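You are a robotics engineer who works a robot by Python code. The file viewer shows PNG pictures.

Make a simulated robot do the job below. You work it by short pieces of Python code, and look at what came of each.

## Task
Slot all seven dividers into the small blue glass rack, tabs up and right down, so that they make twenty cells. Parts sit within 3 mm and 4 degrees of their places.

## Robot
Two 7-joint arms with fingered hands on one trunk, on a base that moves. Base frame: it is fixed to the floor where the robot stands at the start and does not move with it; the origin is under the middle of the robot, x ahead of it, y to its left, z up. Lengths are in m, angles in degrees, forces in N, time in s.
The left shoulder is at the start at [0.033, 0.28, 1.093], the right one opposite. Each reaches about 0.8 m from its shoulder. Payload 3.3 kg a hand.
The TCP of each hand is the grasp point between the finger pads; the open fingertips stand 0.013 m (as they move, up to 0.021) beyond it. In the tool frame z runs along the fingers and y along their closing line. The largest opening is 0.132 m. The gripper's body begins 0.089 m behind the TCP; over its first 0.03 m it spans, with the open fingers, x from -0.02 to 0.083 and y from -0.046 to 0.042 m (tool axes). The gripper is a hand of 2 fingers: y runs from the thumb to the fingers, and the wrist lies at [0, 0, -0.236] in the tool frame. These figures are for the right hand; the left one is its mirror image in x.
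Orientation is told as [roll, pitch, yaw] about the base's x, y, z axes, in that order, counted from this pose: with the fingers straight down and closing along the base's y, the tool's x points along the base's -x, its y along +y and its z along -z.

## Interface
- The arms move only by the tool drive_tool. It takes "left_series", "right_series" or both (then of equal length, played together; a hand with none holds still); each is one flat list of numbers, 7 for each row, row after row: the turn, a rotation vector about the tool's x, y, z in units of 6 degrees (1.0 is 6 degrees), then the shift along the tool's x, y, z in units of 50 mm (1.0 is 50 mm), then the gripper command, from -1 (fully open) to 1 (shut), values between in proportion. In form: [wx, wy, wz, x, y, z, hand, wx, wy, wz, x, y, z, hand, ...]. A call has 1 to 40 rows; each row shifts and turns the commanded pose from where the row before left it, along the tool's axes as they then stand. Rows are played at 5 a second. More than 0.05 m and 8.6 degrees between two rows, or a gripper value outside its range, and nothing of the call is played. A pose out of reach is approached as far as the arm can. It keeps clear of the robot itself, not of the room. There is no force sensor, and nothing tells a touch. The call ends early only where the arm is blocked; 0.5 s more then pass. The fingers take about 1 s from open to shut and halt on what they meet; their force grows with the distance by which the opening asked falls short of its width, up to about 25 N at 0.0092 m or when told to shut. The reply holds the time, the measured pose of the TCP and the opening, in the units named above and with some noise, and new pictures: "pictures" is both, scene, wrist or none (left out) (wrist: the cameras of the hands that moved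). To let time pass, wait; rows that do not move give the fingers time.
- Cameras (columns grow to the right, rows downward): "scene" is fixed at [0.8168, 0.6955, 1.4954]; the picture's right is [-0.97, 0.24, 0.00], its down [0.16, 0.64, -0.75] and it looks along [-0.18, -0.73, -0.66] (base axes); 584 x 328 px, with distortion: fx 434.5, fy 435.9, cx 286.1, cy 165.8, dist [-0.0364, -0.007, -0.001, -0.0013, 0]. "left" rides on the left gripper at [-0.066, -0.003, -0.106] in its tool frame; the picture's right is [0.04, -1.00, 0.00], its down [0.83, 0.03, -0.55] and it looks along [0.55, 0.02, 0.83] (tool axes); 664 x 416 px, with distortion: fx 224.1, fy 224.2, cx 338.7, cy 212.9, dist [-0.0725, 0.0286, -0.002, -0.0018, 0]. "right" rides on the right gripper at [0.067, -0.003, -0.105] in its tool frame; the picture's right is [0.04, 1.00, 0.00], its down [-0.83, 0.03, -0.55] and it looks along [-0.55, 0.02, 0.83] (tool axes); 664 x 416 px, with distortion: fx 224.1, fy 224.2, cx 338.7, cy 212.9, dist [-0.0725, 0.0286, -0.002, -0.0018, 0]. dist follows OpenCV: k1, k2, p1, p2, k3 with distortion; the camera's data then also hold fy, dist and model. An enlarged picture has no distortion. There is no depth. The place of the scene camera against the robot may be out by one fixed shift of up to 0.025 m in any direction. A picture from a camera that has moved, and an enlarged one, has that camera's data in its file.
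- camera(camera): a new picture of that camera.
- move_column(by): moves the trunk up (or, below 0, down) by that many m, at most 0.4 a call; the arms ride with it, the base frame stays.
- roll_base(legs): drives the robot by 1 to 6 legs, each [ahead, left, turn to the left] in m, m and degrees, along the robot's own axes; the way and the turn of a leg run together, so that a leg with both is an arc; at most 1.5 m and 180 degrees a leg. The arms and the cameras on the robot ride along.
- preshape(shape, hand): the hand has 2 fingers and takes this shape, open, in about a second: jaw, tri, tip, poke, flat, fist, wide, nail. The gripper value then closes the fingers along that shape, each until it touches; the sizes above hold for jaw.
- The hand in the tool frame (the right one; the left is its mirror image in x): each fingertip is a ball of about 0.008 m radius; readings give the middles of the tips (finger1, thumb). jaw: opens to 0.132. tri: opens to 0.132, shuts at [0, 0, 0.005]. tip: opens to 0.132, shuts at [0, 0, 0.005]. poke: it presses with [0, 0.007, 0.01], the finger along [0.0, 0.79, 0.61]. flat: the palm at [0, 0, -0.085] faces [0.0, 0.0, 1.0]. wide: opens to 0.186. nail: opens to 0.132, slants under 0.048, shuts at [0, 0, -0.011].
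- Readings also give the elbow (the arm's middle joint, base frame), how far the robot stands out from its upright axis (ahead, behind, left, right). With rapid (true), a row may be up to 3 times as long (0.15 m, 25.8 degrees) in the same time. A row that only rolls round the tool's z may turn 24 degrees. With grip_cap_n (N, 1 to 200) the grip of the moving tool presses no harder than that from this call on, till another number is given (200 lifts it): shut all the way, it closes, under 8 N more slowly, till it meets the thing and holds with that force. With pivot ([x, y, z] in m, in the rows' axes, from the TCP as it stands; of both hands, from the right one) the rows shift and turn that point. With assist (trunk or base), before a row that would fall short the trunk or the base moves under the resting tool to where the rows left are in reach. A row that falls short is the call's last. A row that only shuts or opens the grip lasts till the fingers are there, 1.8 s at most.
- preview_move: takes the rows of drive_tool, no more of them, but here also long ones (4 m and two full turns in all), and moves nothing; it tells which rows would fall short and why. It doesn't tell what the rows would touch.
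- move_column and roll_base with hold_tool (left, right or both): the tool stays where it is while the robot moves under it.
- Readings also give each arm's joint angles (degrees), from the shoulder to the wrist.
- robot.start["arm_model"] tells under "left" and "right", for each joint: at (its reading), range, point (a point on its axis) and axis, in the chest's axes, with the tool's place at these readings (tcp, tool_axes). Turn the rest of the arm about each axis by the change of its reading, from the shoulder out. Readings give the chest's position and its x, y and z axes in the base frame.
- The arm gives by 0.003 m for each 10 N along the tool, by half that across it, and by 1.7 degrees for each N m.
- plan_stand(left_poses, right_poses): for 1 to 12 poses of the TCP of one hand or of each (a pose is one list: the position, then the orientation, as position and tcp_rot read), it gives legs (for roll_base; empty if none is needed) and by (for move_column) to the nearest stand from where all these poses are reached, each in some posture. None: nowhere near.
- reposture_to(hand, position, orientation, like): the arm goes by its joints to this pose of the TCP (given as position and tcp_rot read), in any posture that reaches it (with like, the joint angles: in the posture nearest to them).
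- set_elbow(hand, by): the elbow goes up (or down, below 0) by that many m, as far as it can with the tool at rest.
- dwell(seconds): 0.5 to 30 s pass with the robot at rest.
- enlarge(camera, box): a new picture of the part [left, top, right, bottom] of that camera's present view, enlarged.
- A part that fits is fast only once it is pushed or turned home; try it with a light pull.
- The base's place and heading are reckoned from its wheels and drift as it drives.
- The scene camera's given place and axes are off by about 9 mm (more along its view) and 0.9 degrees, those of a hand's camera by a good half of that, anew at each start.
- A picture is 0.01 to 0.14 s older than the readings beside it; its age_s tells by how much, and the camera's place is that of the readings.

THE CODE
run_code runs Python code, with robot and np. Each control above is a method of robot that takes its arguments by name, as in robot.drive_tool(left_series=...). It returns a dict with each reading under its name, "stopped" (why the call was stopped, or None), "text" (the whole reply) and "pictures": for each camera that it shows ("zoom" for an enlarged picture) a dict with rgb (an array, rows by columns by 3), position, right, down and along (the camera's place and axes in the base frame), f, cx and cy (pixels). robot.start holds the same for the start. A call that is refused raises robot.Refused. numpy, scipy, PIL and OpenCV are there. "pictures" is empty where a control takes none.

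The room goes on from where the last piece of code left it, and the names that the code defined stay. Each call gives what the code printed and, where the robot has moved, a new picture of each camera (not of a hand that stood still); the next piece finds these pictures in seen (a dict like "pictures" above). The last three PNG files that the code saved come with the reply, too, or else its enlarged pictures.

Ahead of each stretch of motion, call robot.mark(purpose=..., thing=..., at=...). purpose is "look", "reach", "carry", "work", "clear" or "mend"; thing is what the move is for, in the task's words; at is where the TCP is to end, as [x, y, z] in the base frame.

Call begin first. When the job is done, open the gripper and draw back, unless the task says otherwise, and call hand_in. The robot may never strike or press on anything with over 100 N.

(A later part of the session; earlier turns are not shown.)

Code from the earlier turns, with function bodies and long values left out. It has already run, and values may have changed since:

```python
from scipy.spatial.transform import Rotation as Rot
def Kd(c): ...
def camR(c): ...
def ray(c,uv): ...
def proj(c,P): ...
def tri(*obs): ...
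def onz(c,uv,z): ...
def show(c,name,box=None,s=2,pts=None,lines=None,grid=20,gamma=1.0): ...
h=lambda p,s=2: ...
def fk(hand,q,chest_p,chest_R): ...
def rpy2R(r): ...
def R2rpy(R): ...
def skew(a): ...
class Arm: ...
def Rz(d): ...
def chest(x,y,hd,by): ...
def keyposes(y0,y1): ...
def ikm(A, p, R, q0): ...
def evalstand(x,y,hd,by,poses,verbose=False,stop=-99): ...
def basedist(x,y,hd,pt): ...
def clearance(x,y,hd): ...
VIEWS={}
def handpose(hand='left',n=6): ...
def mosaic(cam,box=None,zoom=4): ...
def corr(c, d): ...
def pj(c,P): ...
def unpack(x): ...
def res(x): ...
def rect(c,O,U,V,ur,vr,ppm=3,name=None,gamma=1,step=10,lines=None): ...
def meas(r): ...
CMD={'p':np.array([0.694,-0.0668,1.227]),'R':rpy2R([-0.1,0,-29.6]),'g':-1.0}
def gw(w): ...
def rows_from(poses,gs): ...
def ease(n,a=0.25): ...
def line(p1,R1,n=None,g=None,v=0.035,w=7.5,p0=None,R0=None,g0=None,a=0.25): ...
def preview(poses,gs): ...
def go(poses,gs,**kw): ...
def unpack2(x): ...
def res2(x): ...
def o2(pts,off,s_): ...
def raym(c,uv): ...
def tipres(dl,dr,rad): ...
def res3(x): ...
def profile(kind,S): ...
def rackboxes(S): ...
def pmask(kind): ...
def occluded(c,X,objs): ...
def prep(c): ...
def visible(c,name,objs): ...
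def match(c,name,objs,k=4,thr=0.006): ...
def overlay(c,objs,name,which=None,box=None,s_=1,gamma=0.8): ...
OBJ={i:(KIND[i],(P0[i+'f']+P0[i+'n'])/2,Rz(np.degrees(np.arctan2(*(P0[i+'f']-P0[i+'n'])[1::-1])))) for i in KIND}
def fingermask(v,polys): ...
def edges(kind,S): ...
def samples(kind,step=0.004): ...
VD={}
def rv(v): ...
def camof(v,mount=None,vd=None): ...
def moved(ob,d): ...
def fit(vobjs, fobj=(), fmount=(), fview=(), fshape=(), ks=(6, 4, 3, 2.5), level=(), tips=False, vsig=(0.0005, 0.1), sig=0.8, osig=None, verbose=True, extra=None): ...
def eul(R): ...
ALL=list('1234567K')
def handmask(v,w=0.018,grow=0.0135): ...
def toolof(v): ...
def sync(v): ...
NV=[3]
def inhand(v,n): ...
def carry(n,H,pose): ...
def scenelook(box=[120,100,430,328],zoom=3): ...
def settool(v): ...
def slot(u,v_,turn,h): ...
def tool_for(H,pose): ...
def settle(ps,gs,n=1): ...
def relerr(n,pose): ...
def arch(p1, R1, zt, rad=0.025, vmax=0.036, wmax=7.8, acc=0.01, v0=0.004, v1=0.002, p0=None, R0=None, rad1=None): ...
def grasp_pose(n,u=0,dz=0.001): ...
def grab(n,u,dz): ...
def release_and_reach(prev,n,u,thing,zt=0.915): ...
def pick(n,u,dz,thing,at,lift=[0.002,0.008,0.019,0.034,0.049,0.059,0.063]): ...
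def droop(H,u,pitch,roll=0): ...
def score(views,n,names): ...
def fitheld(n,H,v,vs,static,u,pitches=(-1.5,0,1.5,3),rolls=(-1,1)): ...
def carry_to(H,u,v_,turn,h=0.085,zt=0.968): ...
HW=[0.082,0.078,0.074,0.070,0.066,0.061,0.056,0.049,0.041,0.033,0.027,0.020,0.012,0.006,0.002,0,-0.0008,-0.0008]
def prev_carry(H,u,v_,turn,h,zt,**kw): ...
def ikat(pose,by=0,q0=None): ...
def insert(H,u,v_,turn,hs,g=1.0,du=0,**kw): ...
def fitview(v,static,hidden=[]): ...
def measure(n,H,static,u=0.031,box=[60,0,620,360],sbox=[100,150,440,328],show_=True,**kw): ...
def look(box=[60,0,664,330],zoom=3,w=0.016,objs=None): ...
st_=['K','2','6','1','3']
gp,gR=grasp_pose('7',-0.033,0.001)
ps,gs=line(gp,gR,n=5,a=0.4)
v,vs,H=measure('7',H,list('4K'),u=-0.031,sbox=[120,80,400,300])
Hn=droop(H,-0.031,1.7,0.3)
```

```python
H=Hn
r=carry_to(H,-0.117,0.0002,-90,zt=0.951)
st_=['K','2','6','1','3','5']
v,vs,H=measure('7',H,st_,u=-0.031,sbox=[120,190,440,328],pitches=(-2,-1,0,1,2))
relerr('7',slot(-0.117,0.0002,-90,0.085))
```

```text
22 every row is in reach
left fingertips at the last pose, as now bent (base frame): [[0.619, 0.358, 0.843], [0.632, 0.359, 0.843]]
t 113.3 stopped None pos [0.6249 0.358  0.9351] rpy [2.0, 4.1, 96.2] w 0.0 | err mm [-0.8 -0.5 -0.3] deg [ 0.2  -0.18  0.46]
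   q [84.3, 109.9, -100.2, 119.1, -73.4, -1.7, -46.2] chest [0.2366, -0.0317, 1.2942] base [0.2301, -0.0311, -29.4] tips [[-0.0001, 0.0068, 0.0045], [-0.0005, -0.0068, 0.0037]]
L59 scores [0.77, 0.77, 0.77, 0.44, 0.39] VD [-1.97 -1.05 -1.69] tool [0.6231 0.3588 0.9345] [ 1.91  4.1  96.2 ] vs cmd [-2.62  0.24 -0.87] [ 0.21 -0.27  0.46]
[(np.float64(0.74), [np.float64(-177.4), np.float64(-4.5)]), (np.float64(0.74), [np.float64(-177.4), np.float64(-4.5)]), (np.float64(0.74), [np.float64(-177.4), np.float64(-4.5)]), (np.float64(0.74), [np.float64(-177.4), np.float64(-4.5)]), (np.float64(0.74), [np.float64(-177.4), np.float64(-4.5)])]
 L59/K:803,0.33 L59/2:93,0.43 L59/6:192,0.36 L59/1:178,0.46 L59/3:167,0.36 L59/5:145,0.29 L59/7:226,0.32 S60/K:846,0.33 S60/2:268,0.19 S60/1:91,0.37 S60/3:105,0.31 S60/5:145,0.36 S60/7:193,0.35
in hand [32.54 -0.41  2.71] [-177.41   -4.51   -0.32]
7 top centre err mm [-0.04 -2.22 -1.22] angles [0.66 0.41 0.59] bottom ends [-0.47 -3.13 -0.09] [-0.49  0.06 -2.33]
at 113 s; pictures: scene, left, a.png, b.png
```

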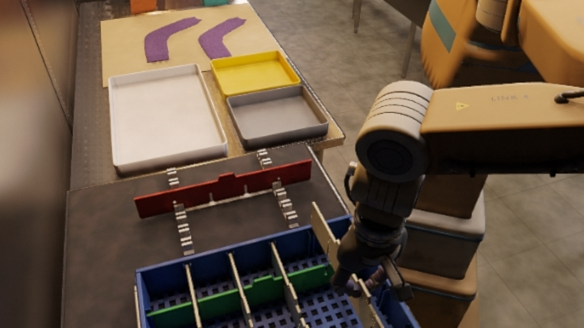

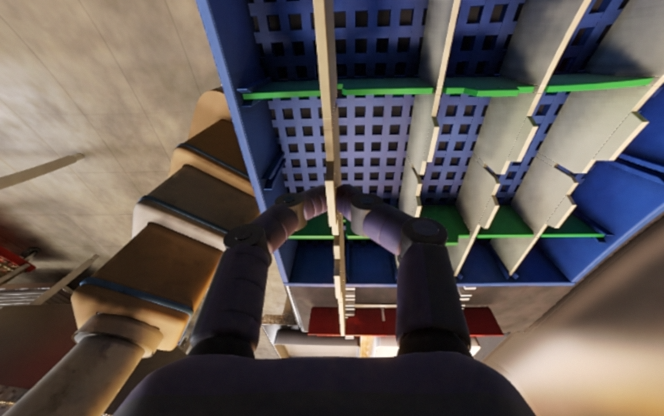

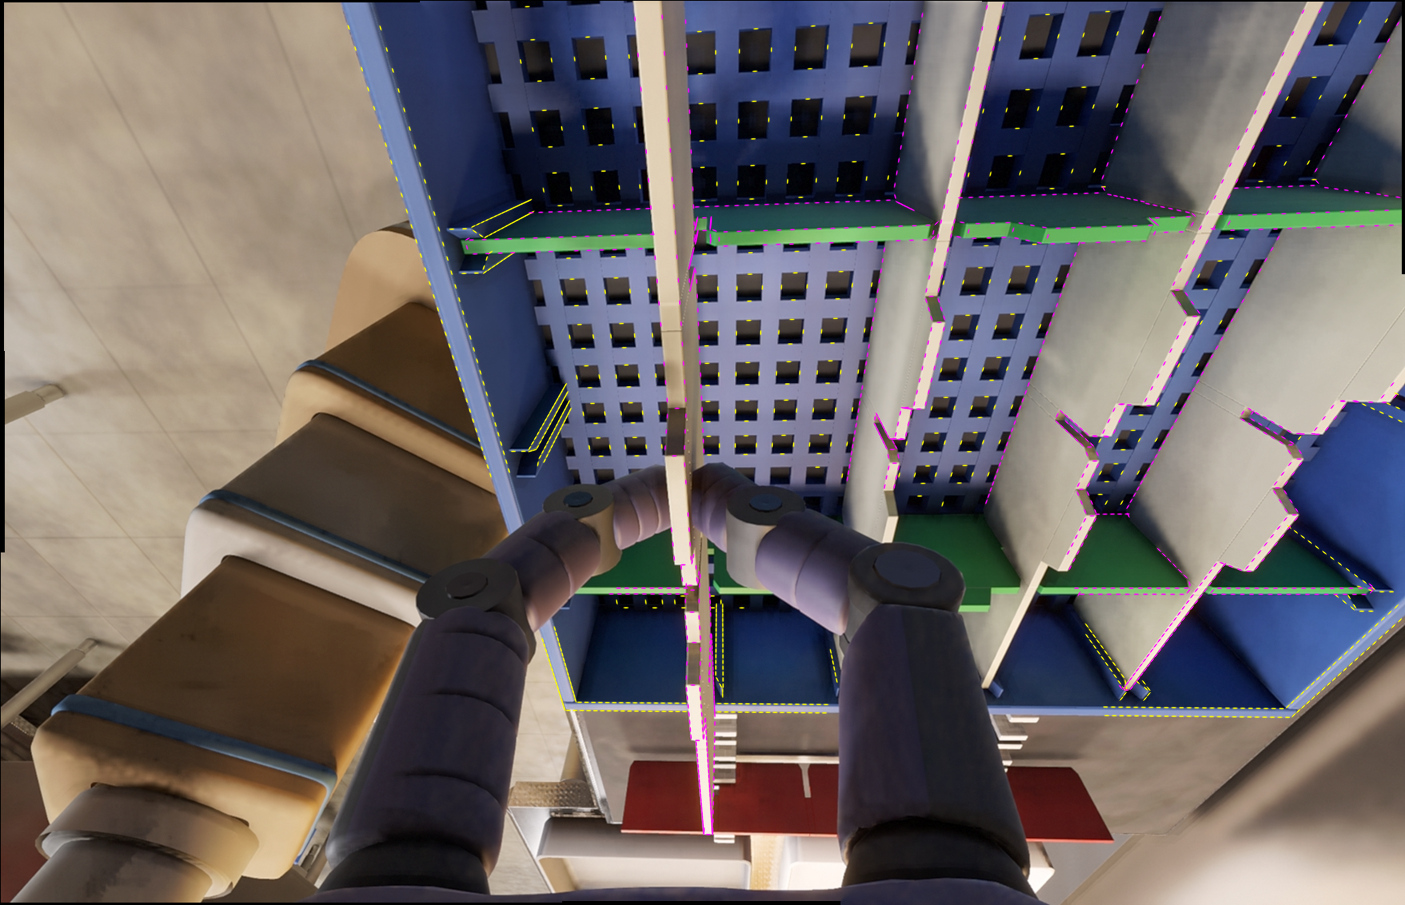

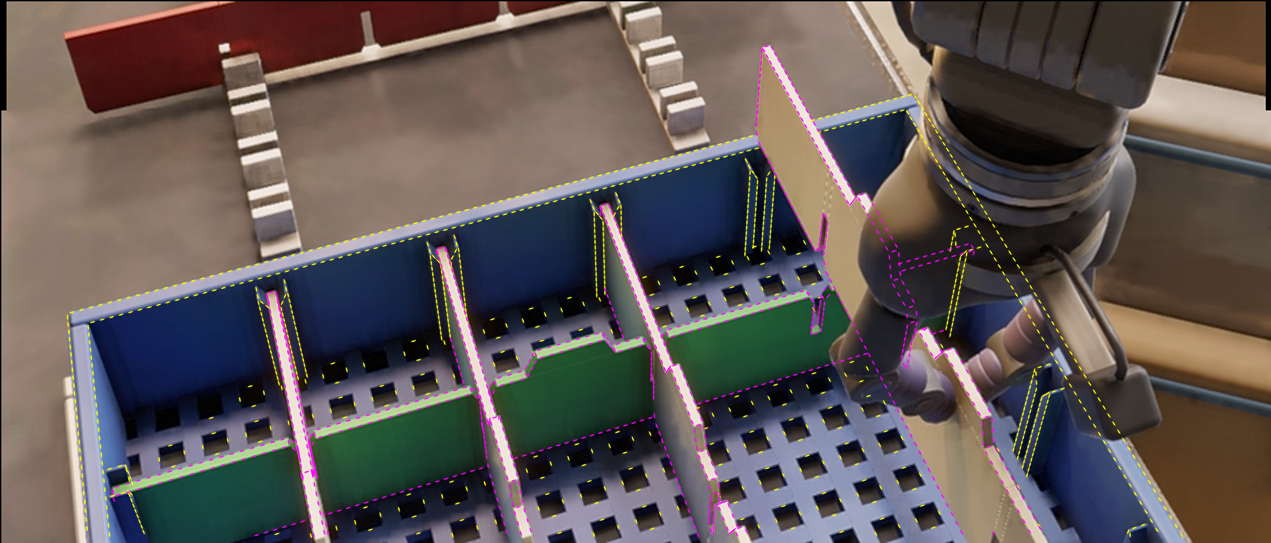

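```python
sync(v)
H=droop(H,-0.031,0.4,0)
r=insert(H,-0.117,0.0002,-90,[0.082,0.079,0.076,0.073]+HW[3:],du=-0.0003)
v,vs,H=measure('7',H,st_,u=-0.031,sbox=[120,190,440,328],pitches=(-1,0,1),rolls=(0,))
relerr('7',slot(-0.117,0.0,-90,0.0))
```

```text
t 117.4 stopped None pos [0.6272 0.3595 0.8507] rpy [2.4, 5.1, 95.6] w 0.0 | err mm [1.8 0.5 1. ] deg [-0.17 -0.19 -0.05]
   q [74.6, 100.6, -115.4, 108.6, -48.4, -4.0, -51.1] chest [0.2371, -0.0324, 1.2926] base [0.2301, -0.0311, -29.4] tips [[-0.0001, 0.0068, 0.0045], [-0.0005, -0.0068, 0.0037]]
L61 scores [0.6, 0.35, 0.3, 0.29, 0.29] VD [-3.45 -0.75 -1.69] tool [0.6253 0.3585 0.8499] [ 2.29  5.02 95.76] vs cmd [-0.13 -0.53  0.15] [-0.08 -0.29  0.12]
[(np.float64(0.63), [np.float64(-177.7), np.float64(-4.9)]), (np.float64(0.63), [np.float64(-177.7), np.float64(-4.9)]), (np.float64(0.63), [np.float64(-177.7), np.float64(-4.9)])]
 L61/K:435,0.46 L61/2:126,0.52 L61/6:136,0.71 L61/1:47,0.57 L61/3:123,0.48 L61/5:80,0.53 L61/7:197,0.30 S62/K:791,0.40 S62/2:280,0.20 S62/1:92,0.39 S62/3:106,0.33 S62/5:145,0.36 S62/7:123,0.42
in hand [32.38 -0.47  2.35] [-177.65   -4.96   -0.33]
7 top centre err mm [ 0.11 -0.27 -0.13] angles [ 0.05 -0.1   0.1 ] bottom ends [ 0.21 -0.5  -0.38] [0.21 0.05 0.13]
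at 117 s; pictures: scene, left, a.png, b.png
```

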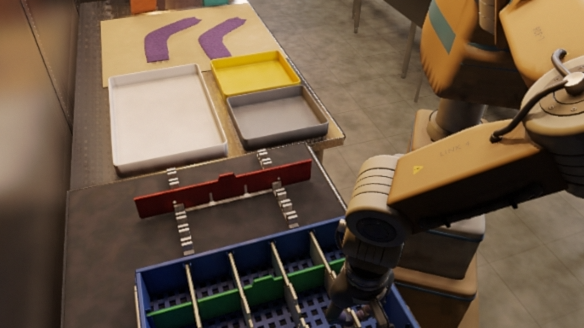

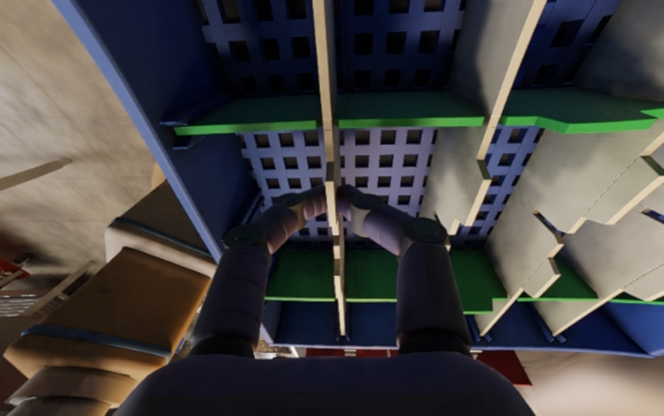

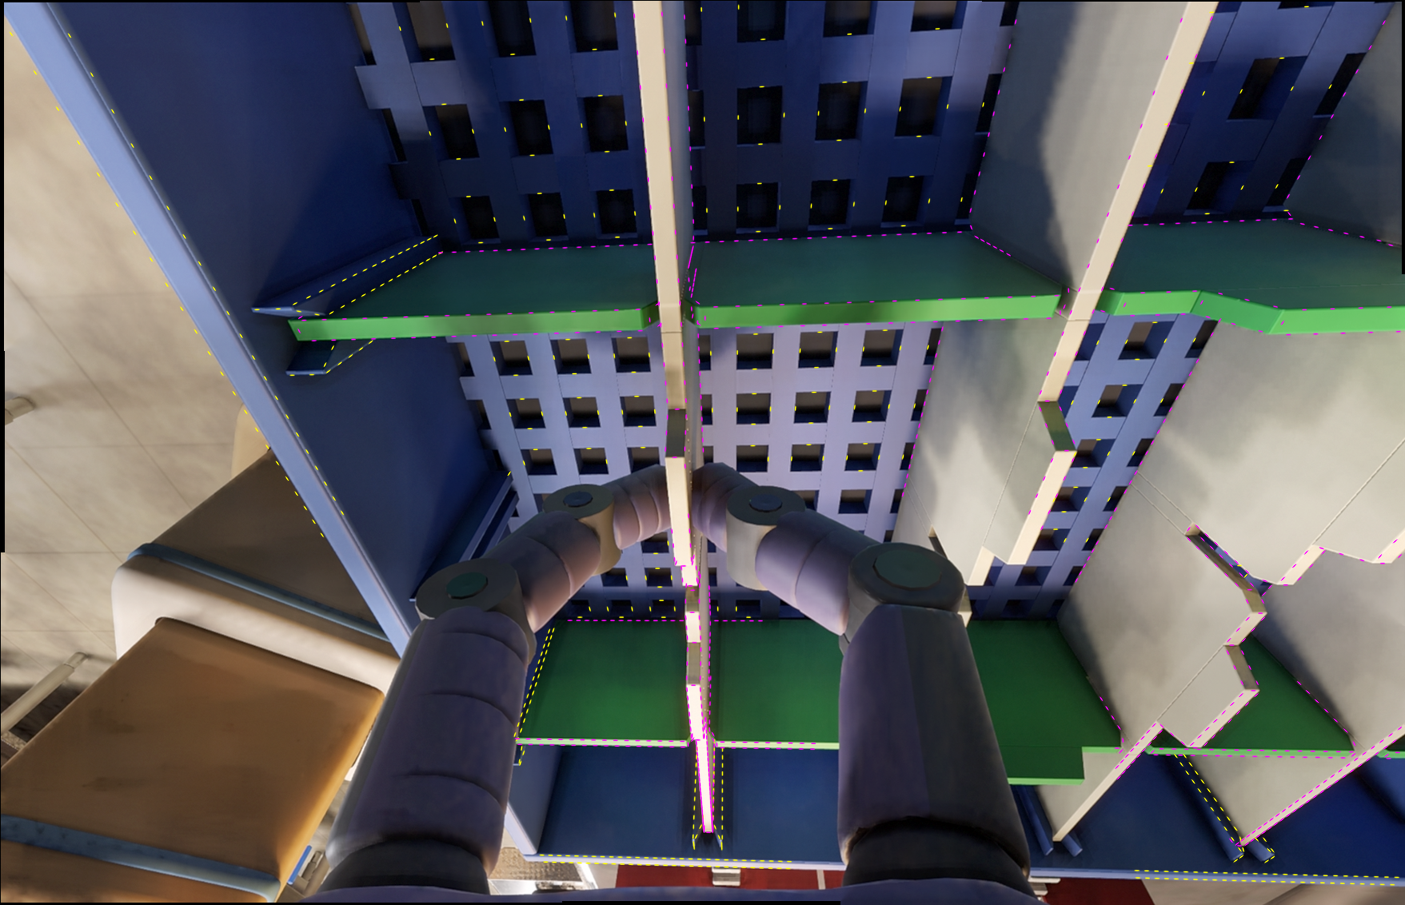

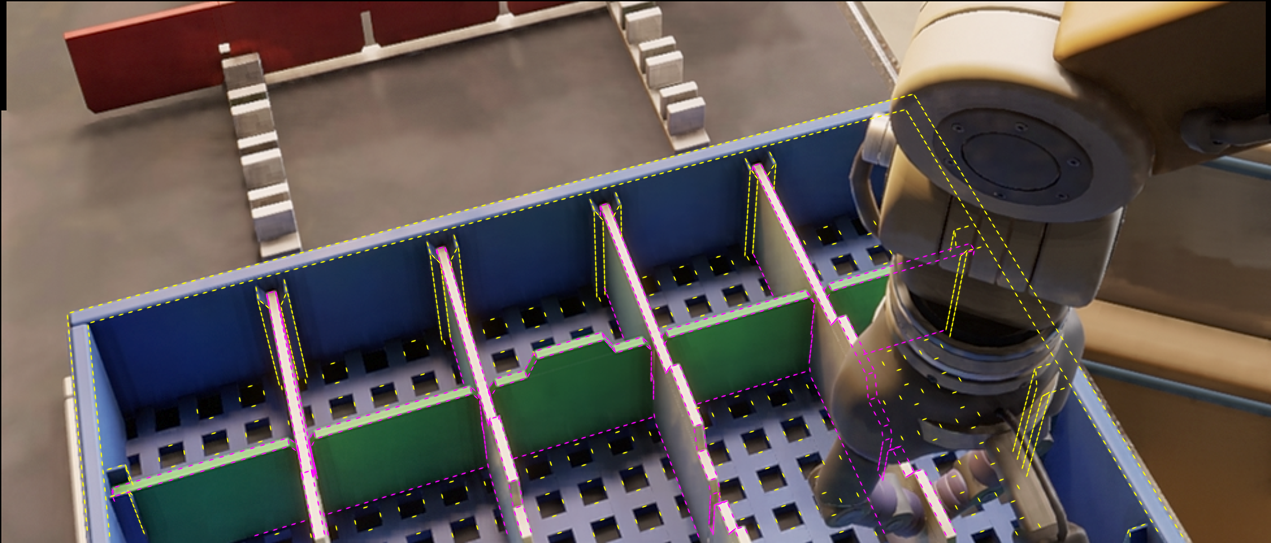

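```python
sync(v)
r=release_and_reach('fourth white short divider','4',0.0,'red long divider')
v=look(objs=list('4K2135'));vs=scenelook([120,125,430,328])
fit({v:ALL,vs:ALL},fobj=['7'],fview=[v],ks=(4,3),vsig=(0.003,0.1));relerr('7',slot(-0.117,0.0,-90,0.0));print(toolof(v)[0],R2rpy(toolof(v)[1]))
overlay(camof(v),OBJ,'a.png',s_=0.7);overlay(camof(vs),OBJ,'b.png',s_=1.2)
```

```text
t 118.4 stopped None pos [0.6275 0.3588 0.8489] rpy [2.4, 5.1, 95.6] w 0.0174 | err mm [ 2.2  0.3 -0.8] deg [-0.05  0.11 -0.16]
   q [74.5, 100.5, -115.5, 108.6, -48.2, -4.0, -51.1] chest [0.2373, -0.0321, 1.2925] base [0.2301, -0.0311, -29.4] tips [[0.0004, 0.0161, 0.0047], [0.0004, -0.0173, 0.0048]]
17 every row is in reach
left fingertips at the last pose, as now bent (base frame): [[0.781, -0.027, 0.879], [0.778, 0.006, 0.88]]
t 122.5 stopped None pos [ 0.7794 -0.0108  0.8844] rpy [0.2, -0.3, -174.8] w 0.0174 | err mm [-1.4 -0.6 -0.7] deg [-0.23  0.28 -0.57]
   q [85.7, 25.4, -108.2, 64.3, -69.7, 4.8, 75.2] chest [0.2382, -0.036, 1.2911] base [0.2301, -0.0311, -29.4] tips [[0.0004, 0.0161, 0.0047], [-0.0003, -0.0155, 0.0045]]
L63 scores [0.58, 0.58, 0.49, 0.44, 0.43] VD [ 0.21  0.06 -0.07] tool [ 0.7804 -0.0114  0.8843] [   0.18   -0.23 -174.82] vs cmd [-0.33 -1.18 -0.74] [-0.2   0.21 -0.59]
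 L63/1:65,0.54 L63/2:75,1.29 L63/3:33,0.29 L63/4:259,0.32 L63/K:263,0.76 S64/1:99,0.41 S64/2:298,0.18 S64/3:105,0.31 S64/4:396,0.32 S64/5:144,0.33 S64/7:159,0.29 S64/K:896,0.33
7 top centre err mm [-0.86  0.27  1.43] angles [ 0.05 -0.1   0.04] bottom ends [-0.76  0.22  1.17] [-0.76  0.43  1.69]
[ 0.7804 -0.0114  0.8843] [   0.1627   -0.2484 -174.8244]
at 123 s; pictures: scene, left, a.png, b.png
```

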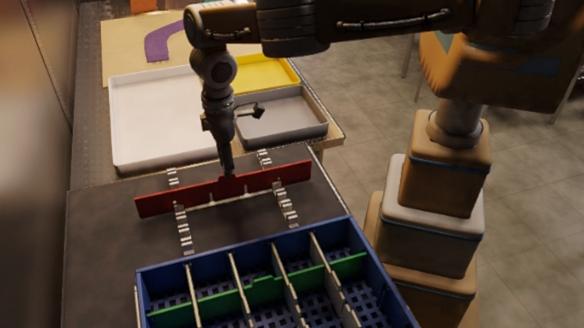

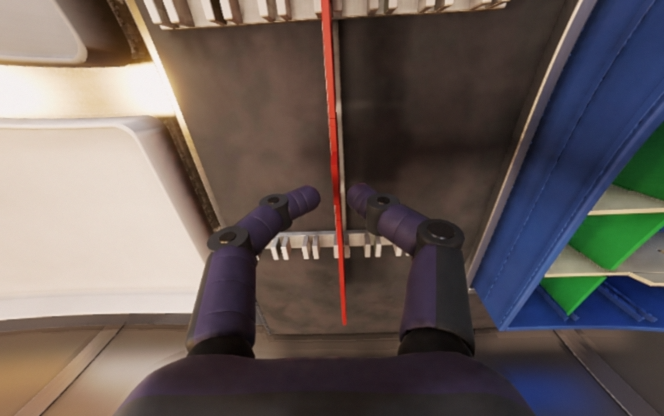

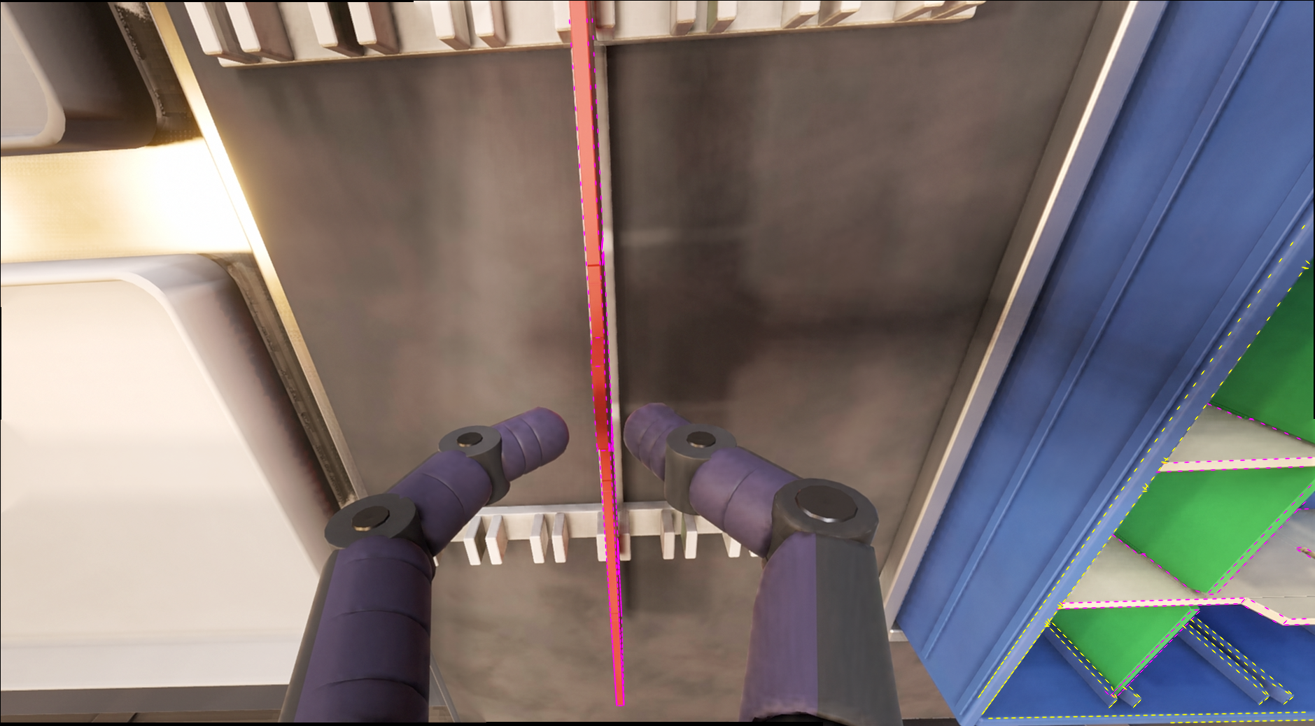

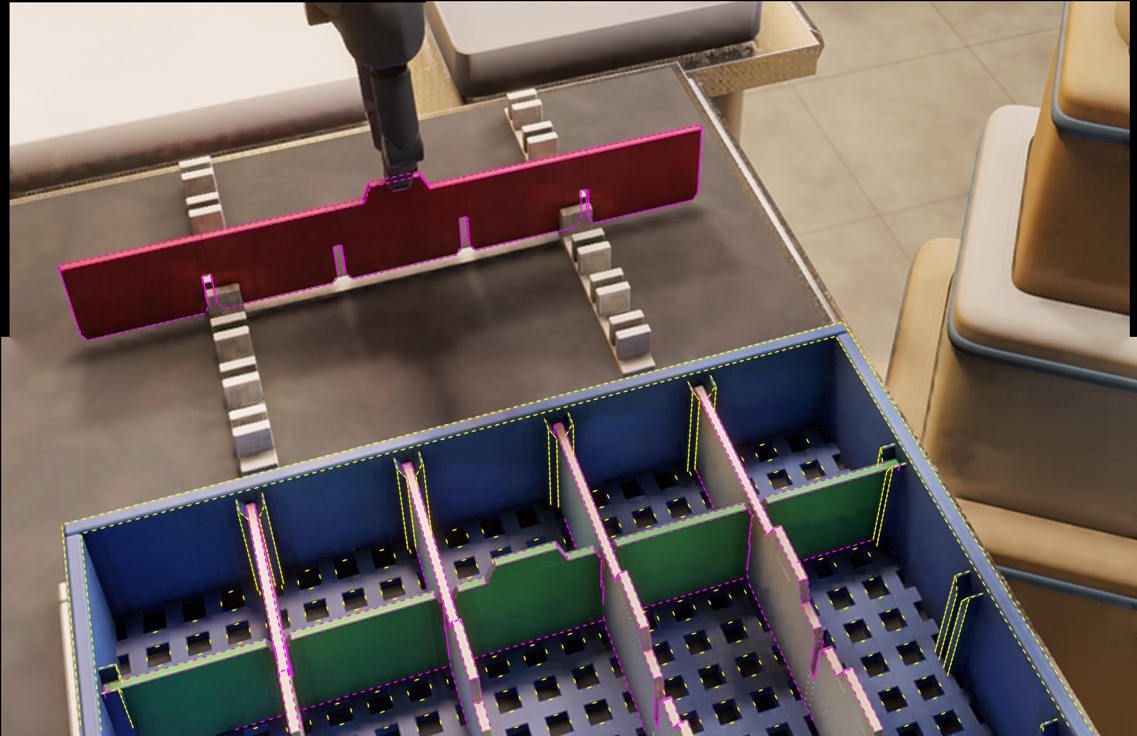

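```python
carry('7',(np.zeros(3),np.eye(3)),slot(-0.117,0,-90,0.0002))
sync(v)
r=grab('4',0.0,0.0)
H=(CMD['R'].T@(OBJ['4'][1]-CMD['p']),CMD['R'].T@OBJ['4'][2])
v,vs,H=measure('4',H,list('K213'),u=0.001,sbox=[120,125,400,300],pitches=(0,),rolls=(-1,0,1),show_=False)
sync(v)
robot.mark(purpose='carry',thing='red long divider',at=list(slot(0,0,0,0)[0]))
Hn=(H[0],H[1]@Rot.from_euler('x',2.2-((eul(H[1])[0]+360)%360-180),degrees=True).as_matrix())
tp,tR=tool_for(Hn,slot(0,0.0001,0,0.085))
ps=arch(tp,tR,0.955,rad=0.022,v0=0.002,acc=0.008);ps,gs=settle(ps,[1.0]*len(ps));t_=preview(ps,gs);print(len(ps),t_);assert t_.startswith('every')
r=go(ps,gs)
st_=['K','2','6','1','3','5','7']
v,vs,H=measure('4',Hn,st_,u=0.001,sbox=[120,190,440,328],pitches=(-0.7,0,0.7),rolls=(-1.5,0,1.5))
relerr('4',slot(0,0.0001,0,0.085))
```

```text
t 125.2 stopped None pos [ 0.7802 -0.0092  0.851 ] rpy [-0.2, -0.5, -173.9] w 0.0026 | err mm [-0.6  1.  -0.1] deg [0.15 0.52 0.33]
   q [81.5, 23.1, -109.3, 58.8, -66.4, 4.4, 73.7] chest [0.2384, -0.0361, 1.291] base [0.2301, -0.0311, -29.4] tips [[-0.0006, 0.006, 0.0031], [-0.0001, -0.0071, 0.0029]]
L65 scores [0.59, 0.59, 0.57, 0.48, 0.36] VD [-0.07  0.85 -1.49] tool [ 0.7794 -0.0094  0.8504] [  -0.35   -0.19 -173.95] vs cmd [-1.36  0.81 -0.71] [0.33 0.22 0.28]
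[(np.float64(0.77), [np.float64(179.7), np.float64(-0.1)]), (np.float64(0.77), [np.float64(179.7), np.float64(-0.1)]), (np.float64(0.76), [np.float64(178.3), np.float64(-0.1)])]
 L65/K:92,0.44 L65/2:28,0.93 L65/1:22,0.56 L65/4:228,0.30 S66/K:684,0.43 S66/2:212,0.18 S66/1:57,0.40 S66/3:64,0.41 S66/4:385,0.24
in hand [ 1.73 -0.42 -0.2 ] [179.76   0.04   0.44]
19 every row is in reach
left fingertips at the last pose, as now bent (base frame): [[0.746, 0.332, 0.931], [0.744, 0.345, 0.931]]
t 129.4 stopped None pos [0.7451 0.338  0.9346] rpy [2.3, 0.2, -174.1] w 0.0027 | err mm [ 1.2  0.4 -0.6] deg [-0.07 -0.27 -0.32]
   q [110.2, 88.5, -122.5, 93.7, -75.5, 1.2, 40.5] chest [0.2375, -0.0327, 1.2912] base [0.2301, -0.0311, -29.4] tips [[-0.0006, 0.006, 0.0031], [-0.0001, -0.0071, 0.0029]]
L67 scores [0.72, 0.72, 0.7, 0.47, 0.32] VD [-0.68 -0.76 -1.12] tool [0.7433 0.3386 0.9345] [   2.3     0.15 -173.99] vs cmd [-0.61  0.99 -0.69] [-0.08 -0.22 -0.2 ]
[(np.float64(0.79), [np.float64(-178.9), np.float64(0.0)]), (np.float64(0.79), [np.float64(-178.9), np.float64(0.0)]), (np.float64(0.79), [np.float64(-178.9), np.float64(0.0)]), (np.float64(0.79), [np.float64(-178.9), np.float64(0.0)]), (np.float64(0.79), [np.float64(-178.9), np.float64(0.0)])]
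 L67/K:835,0.38 L67/2:157,0.42 L67/6:100,0.90 L67/1:86,0.47 L67/3:141,0.33 L67/5:245,0.31 L67/7:52,0.34 L67/4:229,0.25 S68/K:735,0.38 S68/2:207,0.23 S68/1:86,0.41 S68/3:75,0.36 S68/5:58,0.35 S68/7:122,0.34 S68/4:299,0.19
in hand [ 1.34 -0.33 -0.98] [-178.88    0.05    0.27]
4 top centre err mm [-0.9   1.01  0.09] angles [-1.2  -0.21 -0.03] bottom ends [-0.68 -0.15 -0.59] [-0.68 -0.33  0.8 ]
at 129 s; pictures: scene, left, a.png, b.png
```

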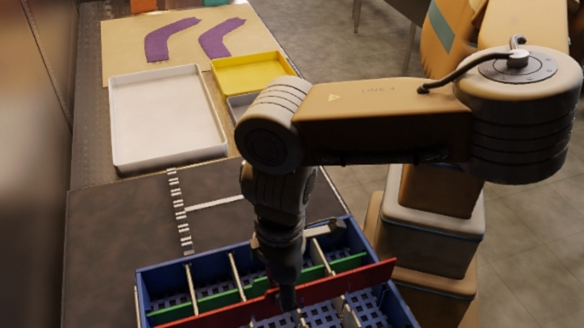

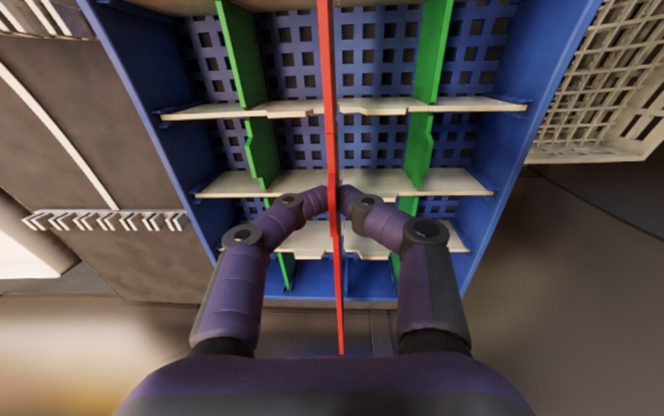

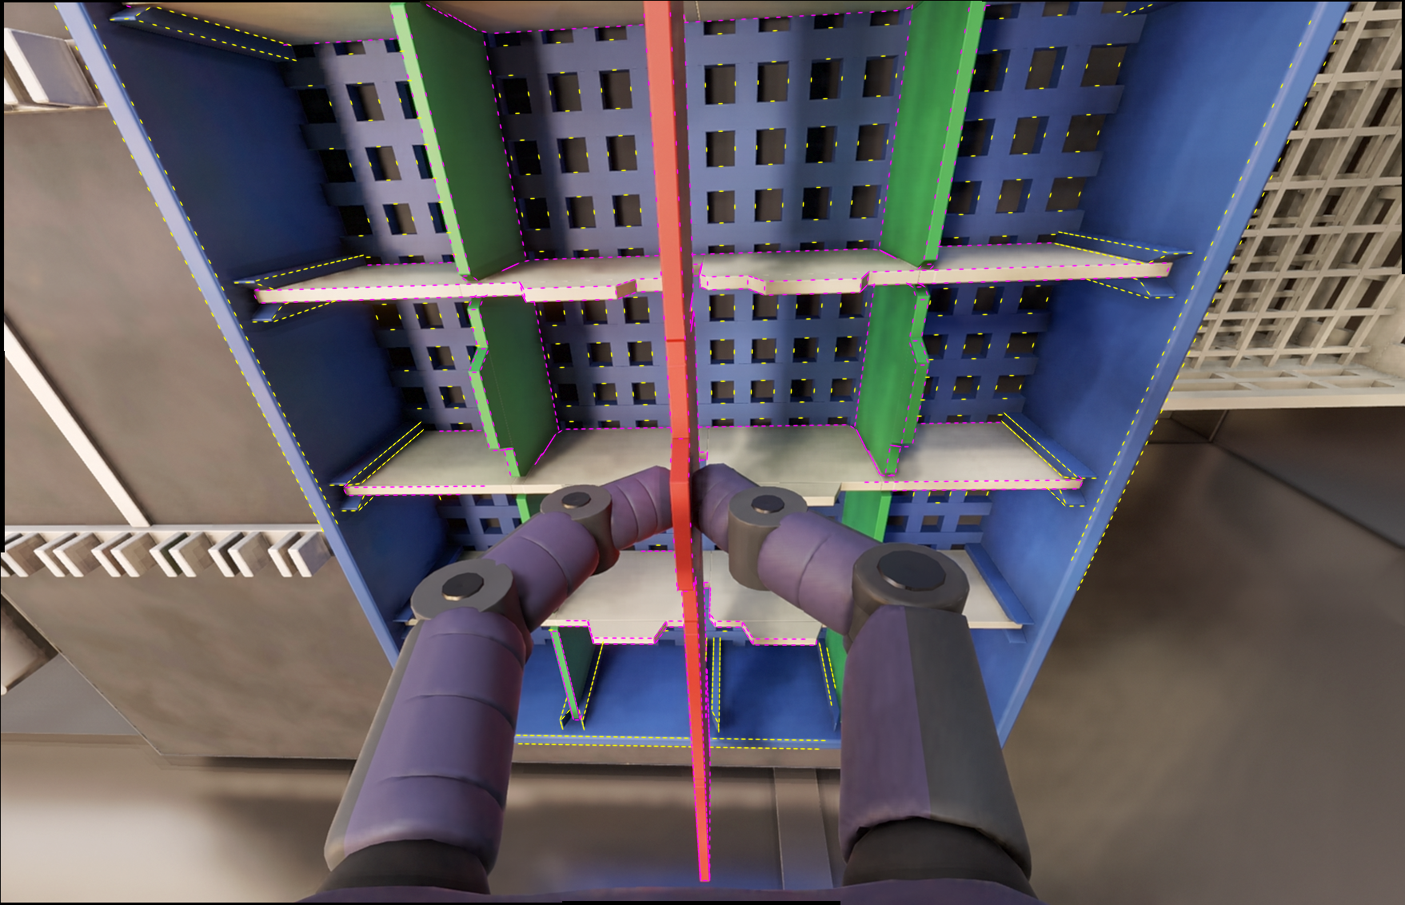

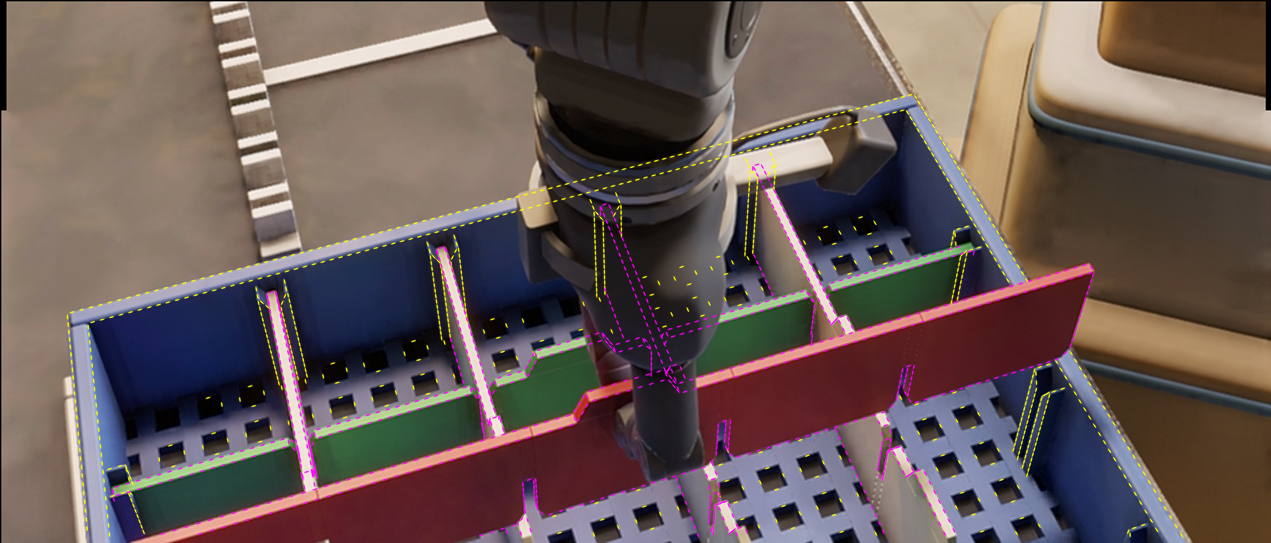

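```python
sync(v)
r=insert(H,0.0,0.0001,0,[0.082,0.079,0.075,0.071,0.067,0.062,0.057,0.050,0.042,0.035,0.030,0.026,0.023,0.022],du=-0.0005)
v,vs,H=measure('4',H,st_,u=0.001,sbox=[120,190,440,328],pitches=(-0.5,0,0.5),rolls=(-1,0,1))
relerr('4',slot(0,0.0,0,0.022))
```

```text
t 132.4 stopped None pos [0.7453 0.339  0.8707] rpy [1.2, -0.2, -174.0] w 0.0025 | err mm [ 1.4  1.3 -0.7] deg [-0.1   0.14 -0.04]
   q [97.3, 82.3, -127.8, 88.9, -58.2, 2.3, 42.3] chest [0.2376, -0.0329, 1.2912] base [0.2301, -0.0311, -29.4] tips [[-0.0006, 0.006, 0.0031], [-0.0001, -0.0071, 0.0029]]
L69 scores [0.66, 0.63, 0.44, 0.38, 0.38] VD [-0.45 -0.01 -0.68] tool [0.7445 0.3377 0.8707] [   1.15   -0.09 -173.97] vs cmd [ 0.58  0.03 -0.71] [-0.04  0.04 -0.01]
[(np.float64(0.75), [np.float64(-178.8), np.float64(0.1)]), (np.float64(0.75), [np.float64(-178.8), np.float64(0.1)]), (np.float64(0.75), [np.float64(-178.8), np.float64(0.1)]), (np.float64(0.75), [np.float64(-178.8), np.float64(0.1)]), (np.float64(0.75), [np.float64(-178.8), np.float64(0.1)])]
 L69/K:662,0.55 L69/2:123,0.44 L69/6:73,0.72 L69/1:109,0.50 L69/3:61,0.60 L69/5:240,0.32 L69/4:214,0.26 S70/K:745,0.35 S70/2:251,0.21 S70/1:91,0.40 S70/3:101,0.35 S70/5:53,0.63 S70/7:123,0.34 S70/4:173,0.23
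in hand [ 1.05 -0.25 -1.05] [-178.79    0.13    0.2 ]
4 top centre err mm [-0.08  0.01 -0.64] angles [ 0.05 -0.04  0.06] bottom ends [-0.03 -0.14 -0.8 ] [-0.03  0.27 -0.49]
at 132 s; pictures: scene, left, a.png, b.png
```

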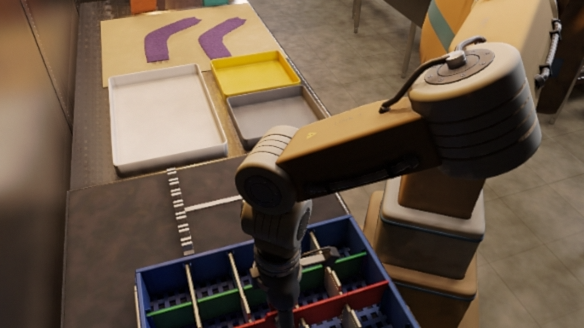

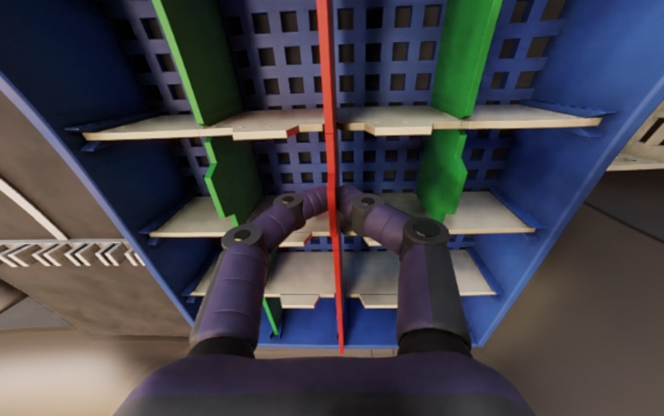

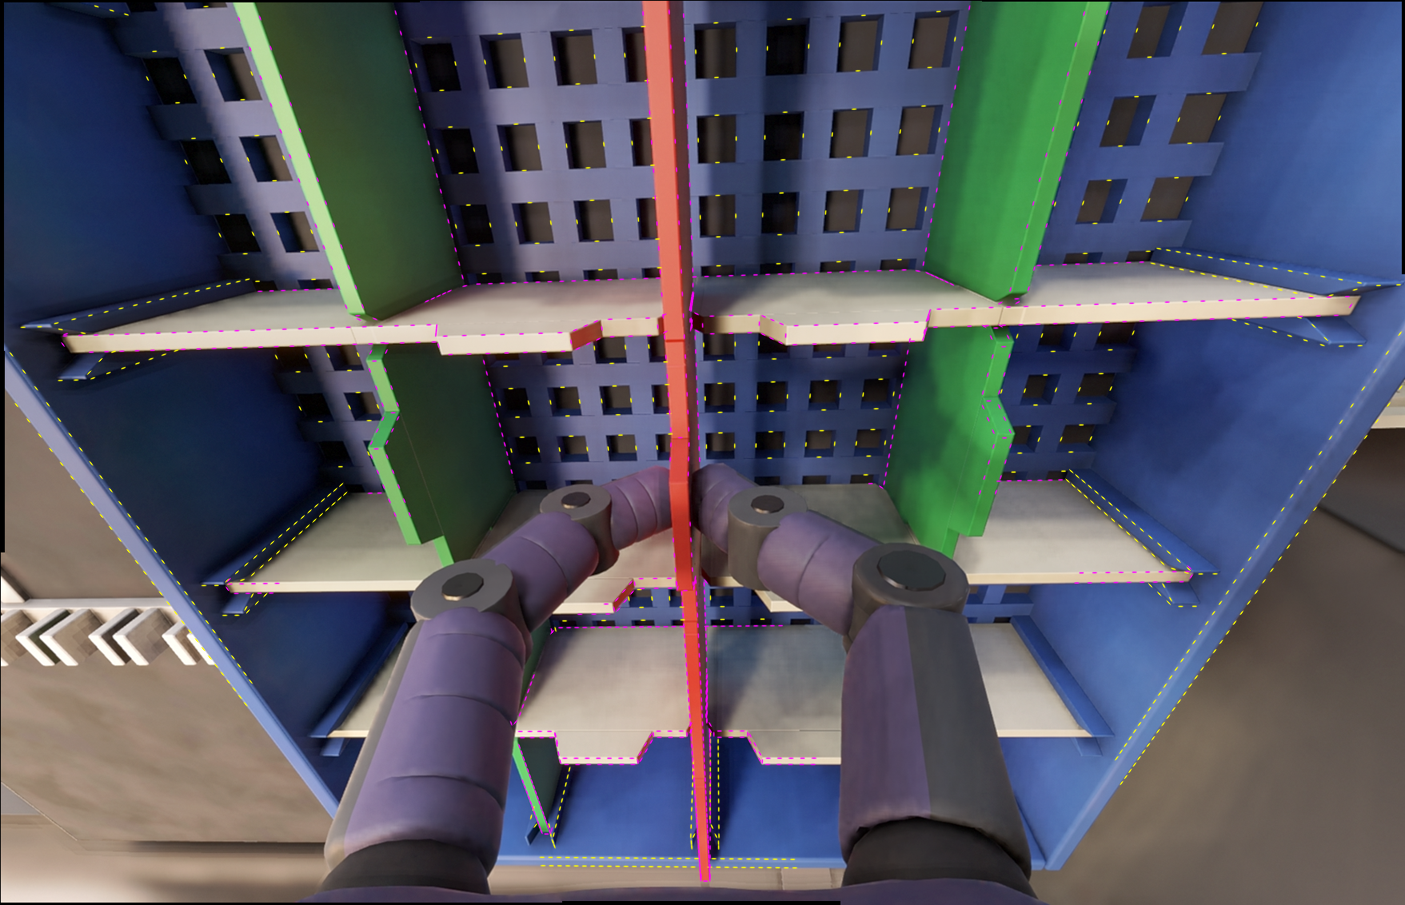

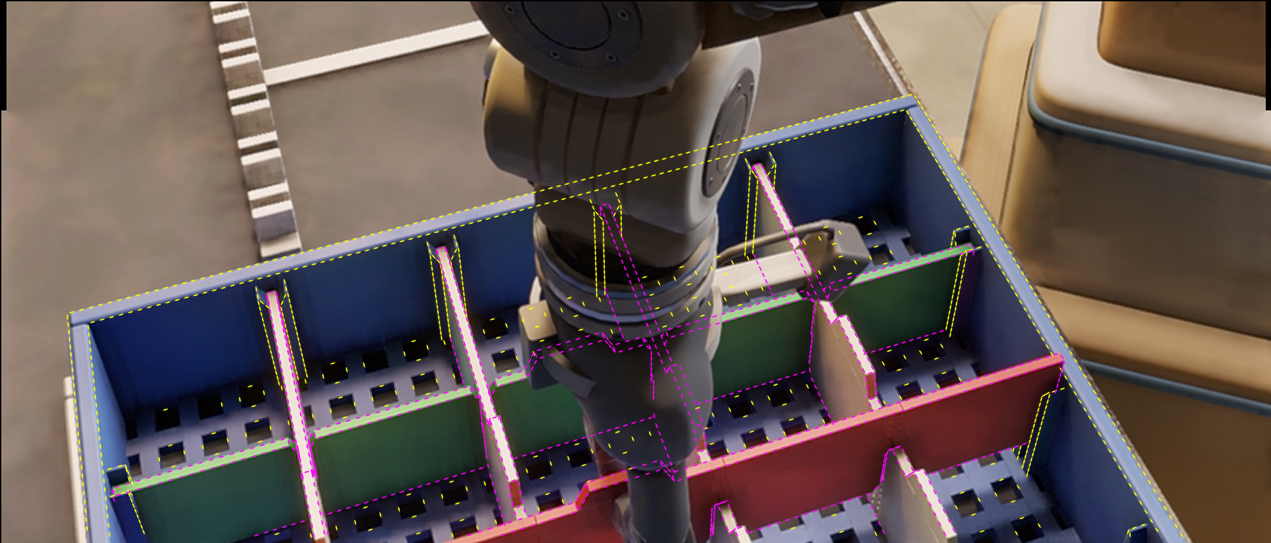

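```python
sync(v)
r=insert(H,0.0,0.0001,0,[0.018,0.012,0.006,0.002,0,-0.001,-0.001])
v,vs,H=measure('4',H,st_,u=0.001,sbox=[120,190,440,328],pitches=(-0.5,0,0.5),rolls=(-1,0,1))
relerr('4',slot(0,0.0,0,0.0))
```

```text
t 134.1 stopped None pos [0.7456 0.339  0.8495] rpy [1.2, -0.1, -174.0] w 0.0025 | err mm [1.  1.2 1.2] deg [ 0.01 -0.03  0.02]
   q [92.5, 80.0, -128.9, 86.7, -52.3, 3.2, 42.9] chest [0.2376, -0.033, 1.2912] base [0.2301, -0.0311, -29.4] tips [[-0.0009, 0.0075, 0.0038], [-0.0001, -0.0071, 0.0029]]
L71 scores [0.6, 0.35, 0.32, 0.31, 0.27] VD [-0.61 -0.79 -0.3 ] tool [0.7443 0.338  0.8492] [   1.18   -0.03 -173.97] vs cmd [-0.3   0.2   0.89] [ 0.04 -0.1   0.06]
[(np.float64(0.71), [np.float64(-178.8), np.float64(0.2)]), (np.float64(0.71), [np.float64(-178.8), np.float64(0.2)]), (np.float64(0.71), [np.float64(-178.9), np.float64(0.2)]), (np.float64(0.71), [np.float64(-178.8), np.float64(0.2)]), (np.float64(0.71), [np.float64(-178.8), np.float64(0.2)])]
 L71/K:489,0.66 L71/2:70,0.48 L71/6:64,0.61 L71/1:88,0.54 L71/3:101,0.93 L71/5:215,0.39 L71/4:183,0.34 S72/K:773,0.34 S72/2:247,0.25 S72/1:90,0.39 S72/3:105,0.31 S72/5:61,0.58 S72/7:129,0.37 S72/4:134,0.10
in hand [ 1.08 -0.23 -1.29] [-178.82    0.24    0.2 ]
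4 top centre err mm [-0.27  0.32  0.13] angles [-0.   -0.2   0.07] bottom ends [-0.05  0.08 -0.56] [-0.05  0.56  0.83]
at 134 s; pictures: scene, left, a.png, b.png
```

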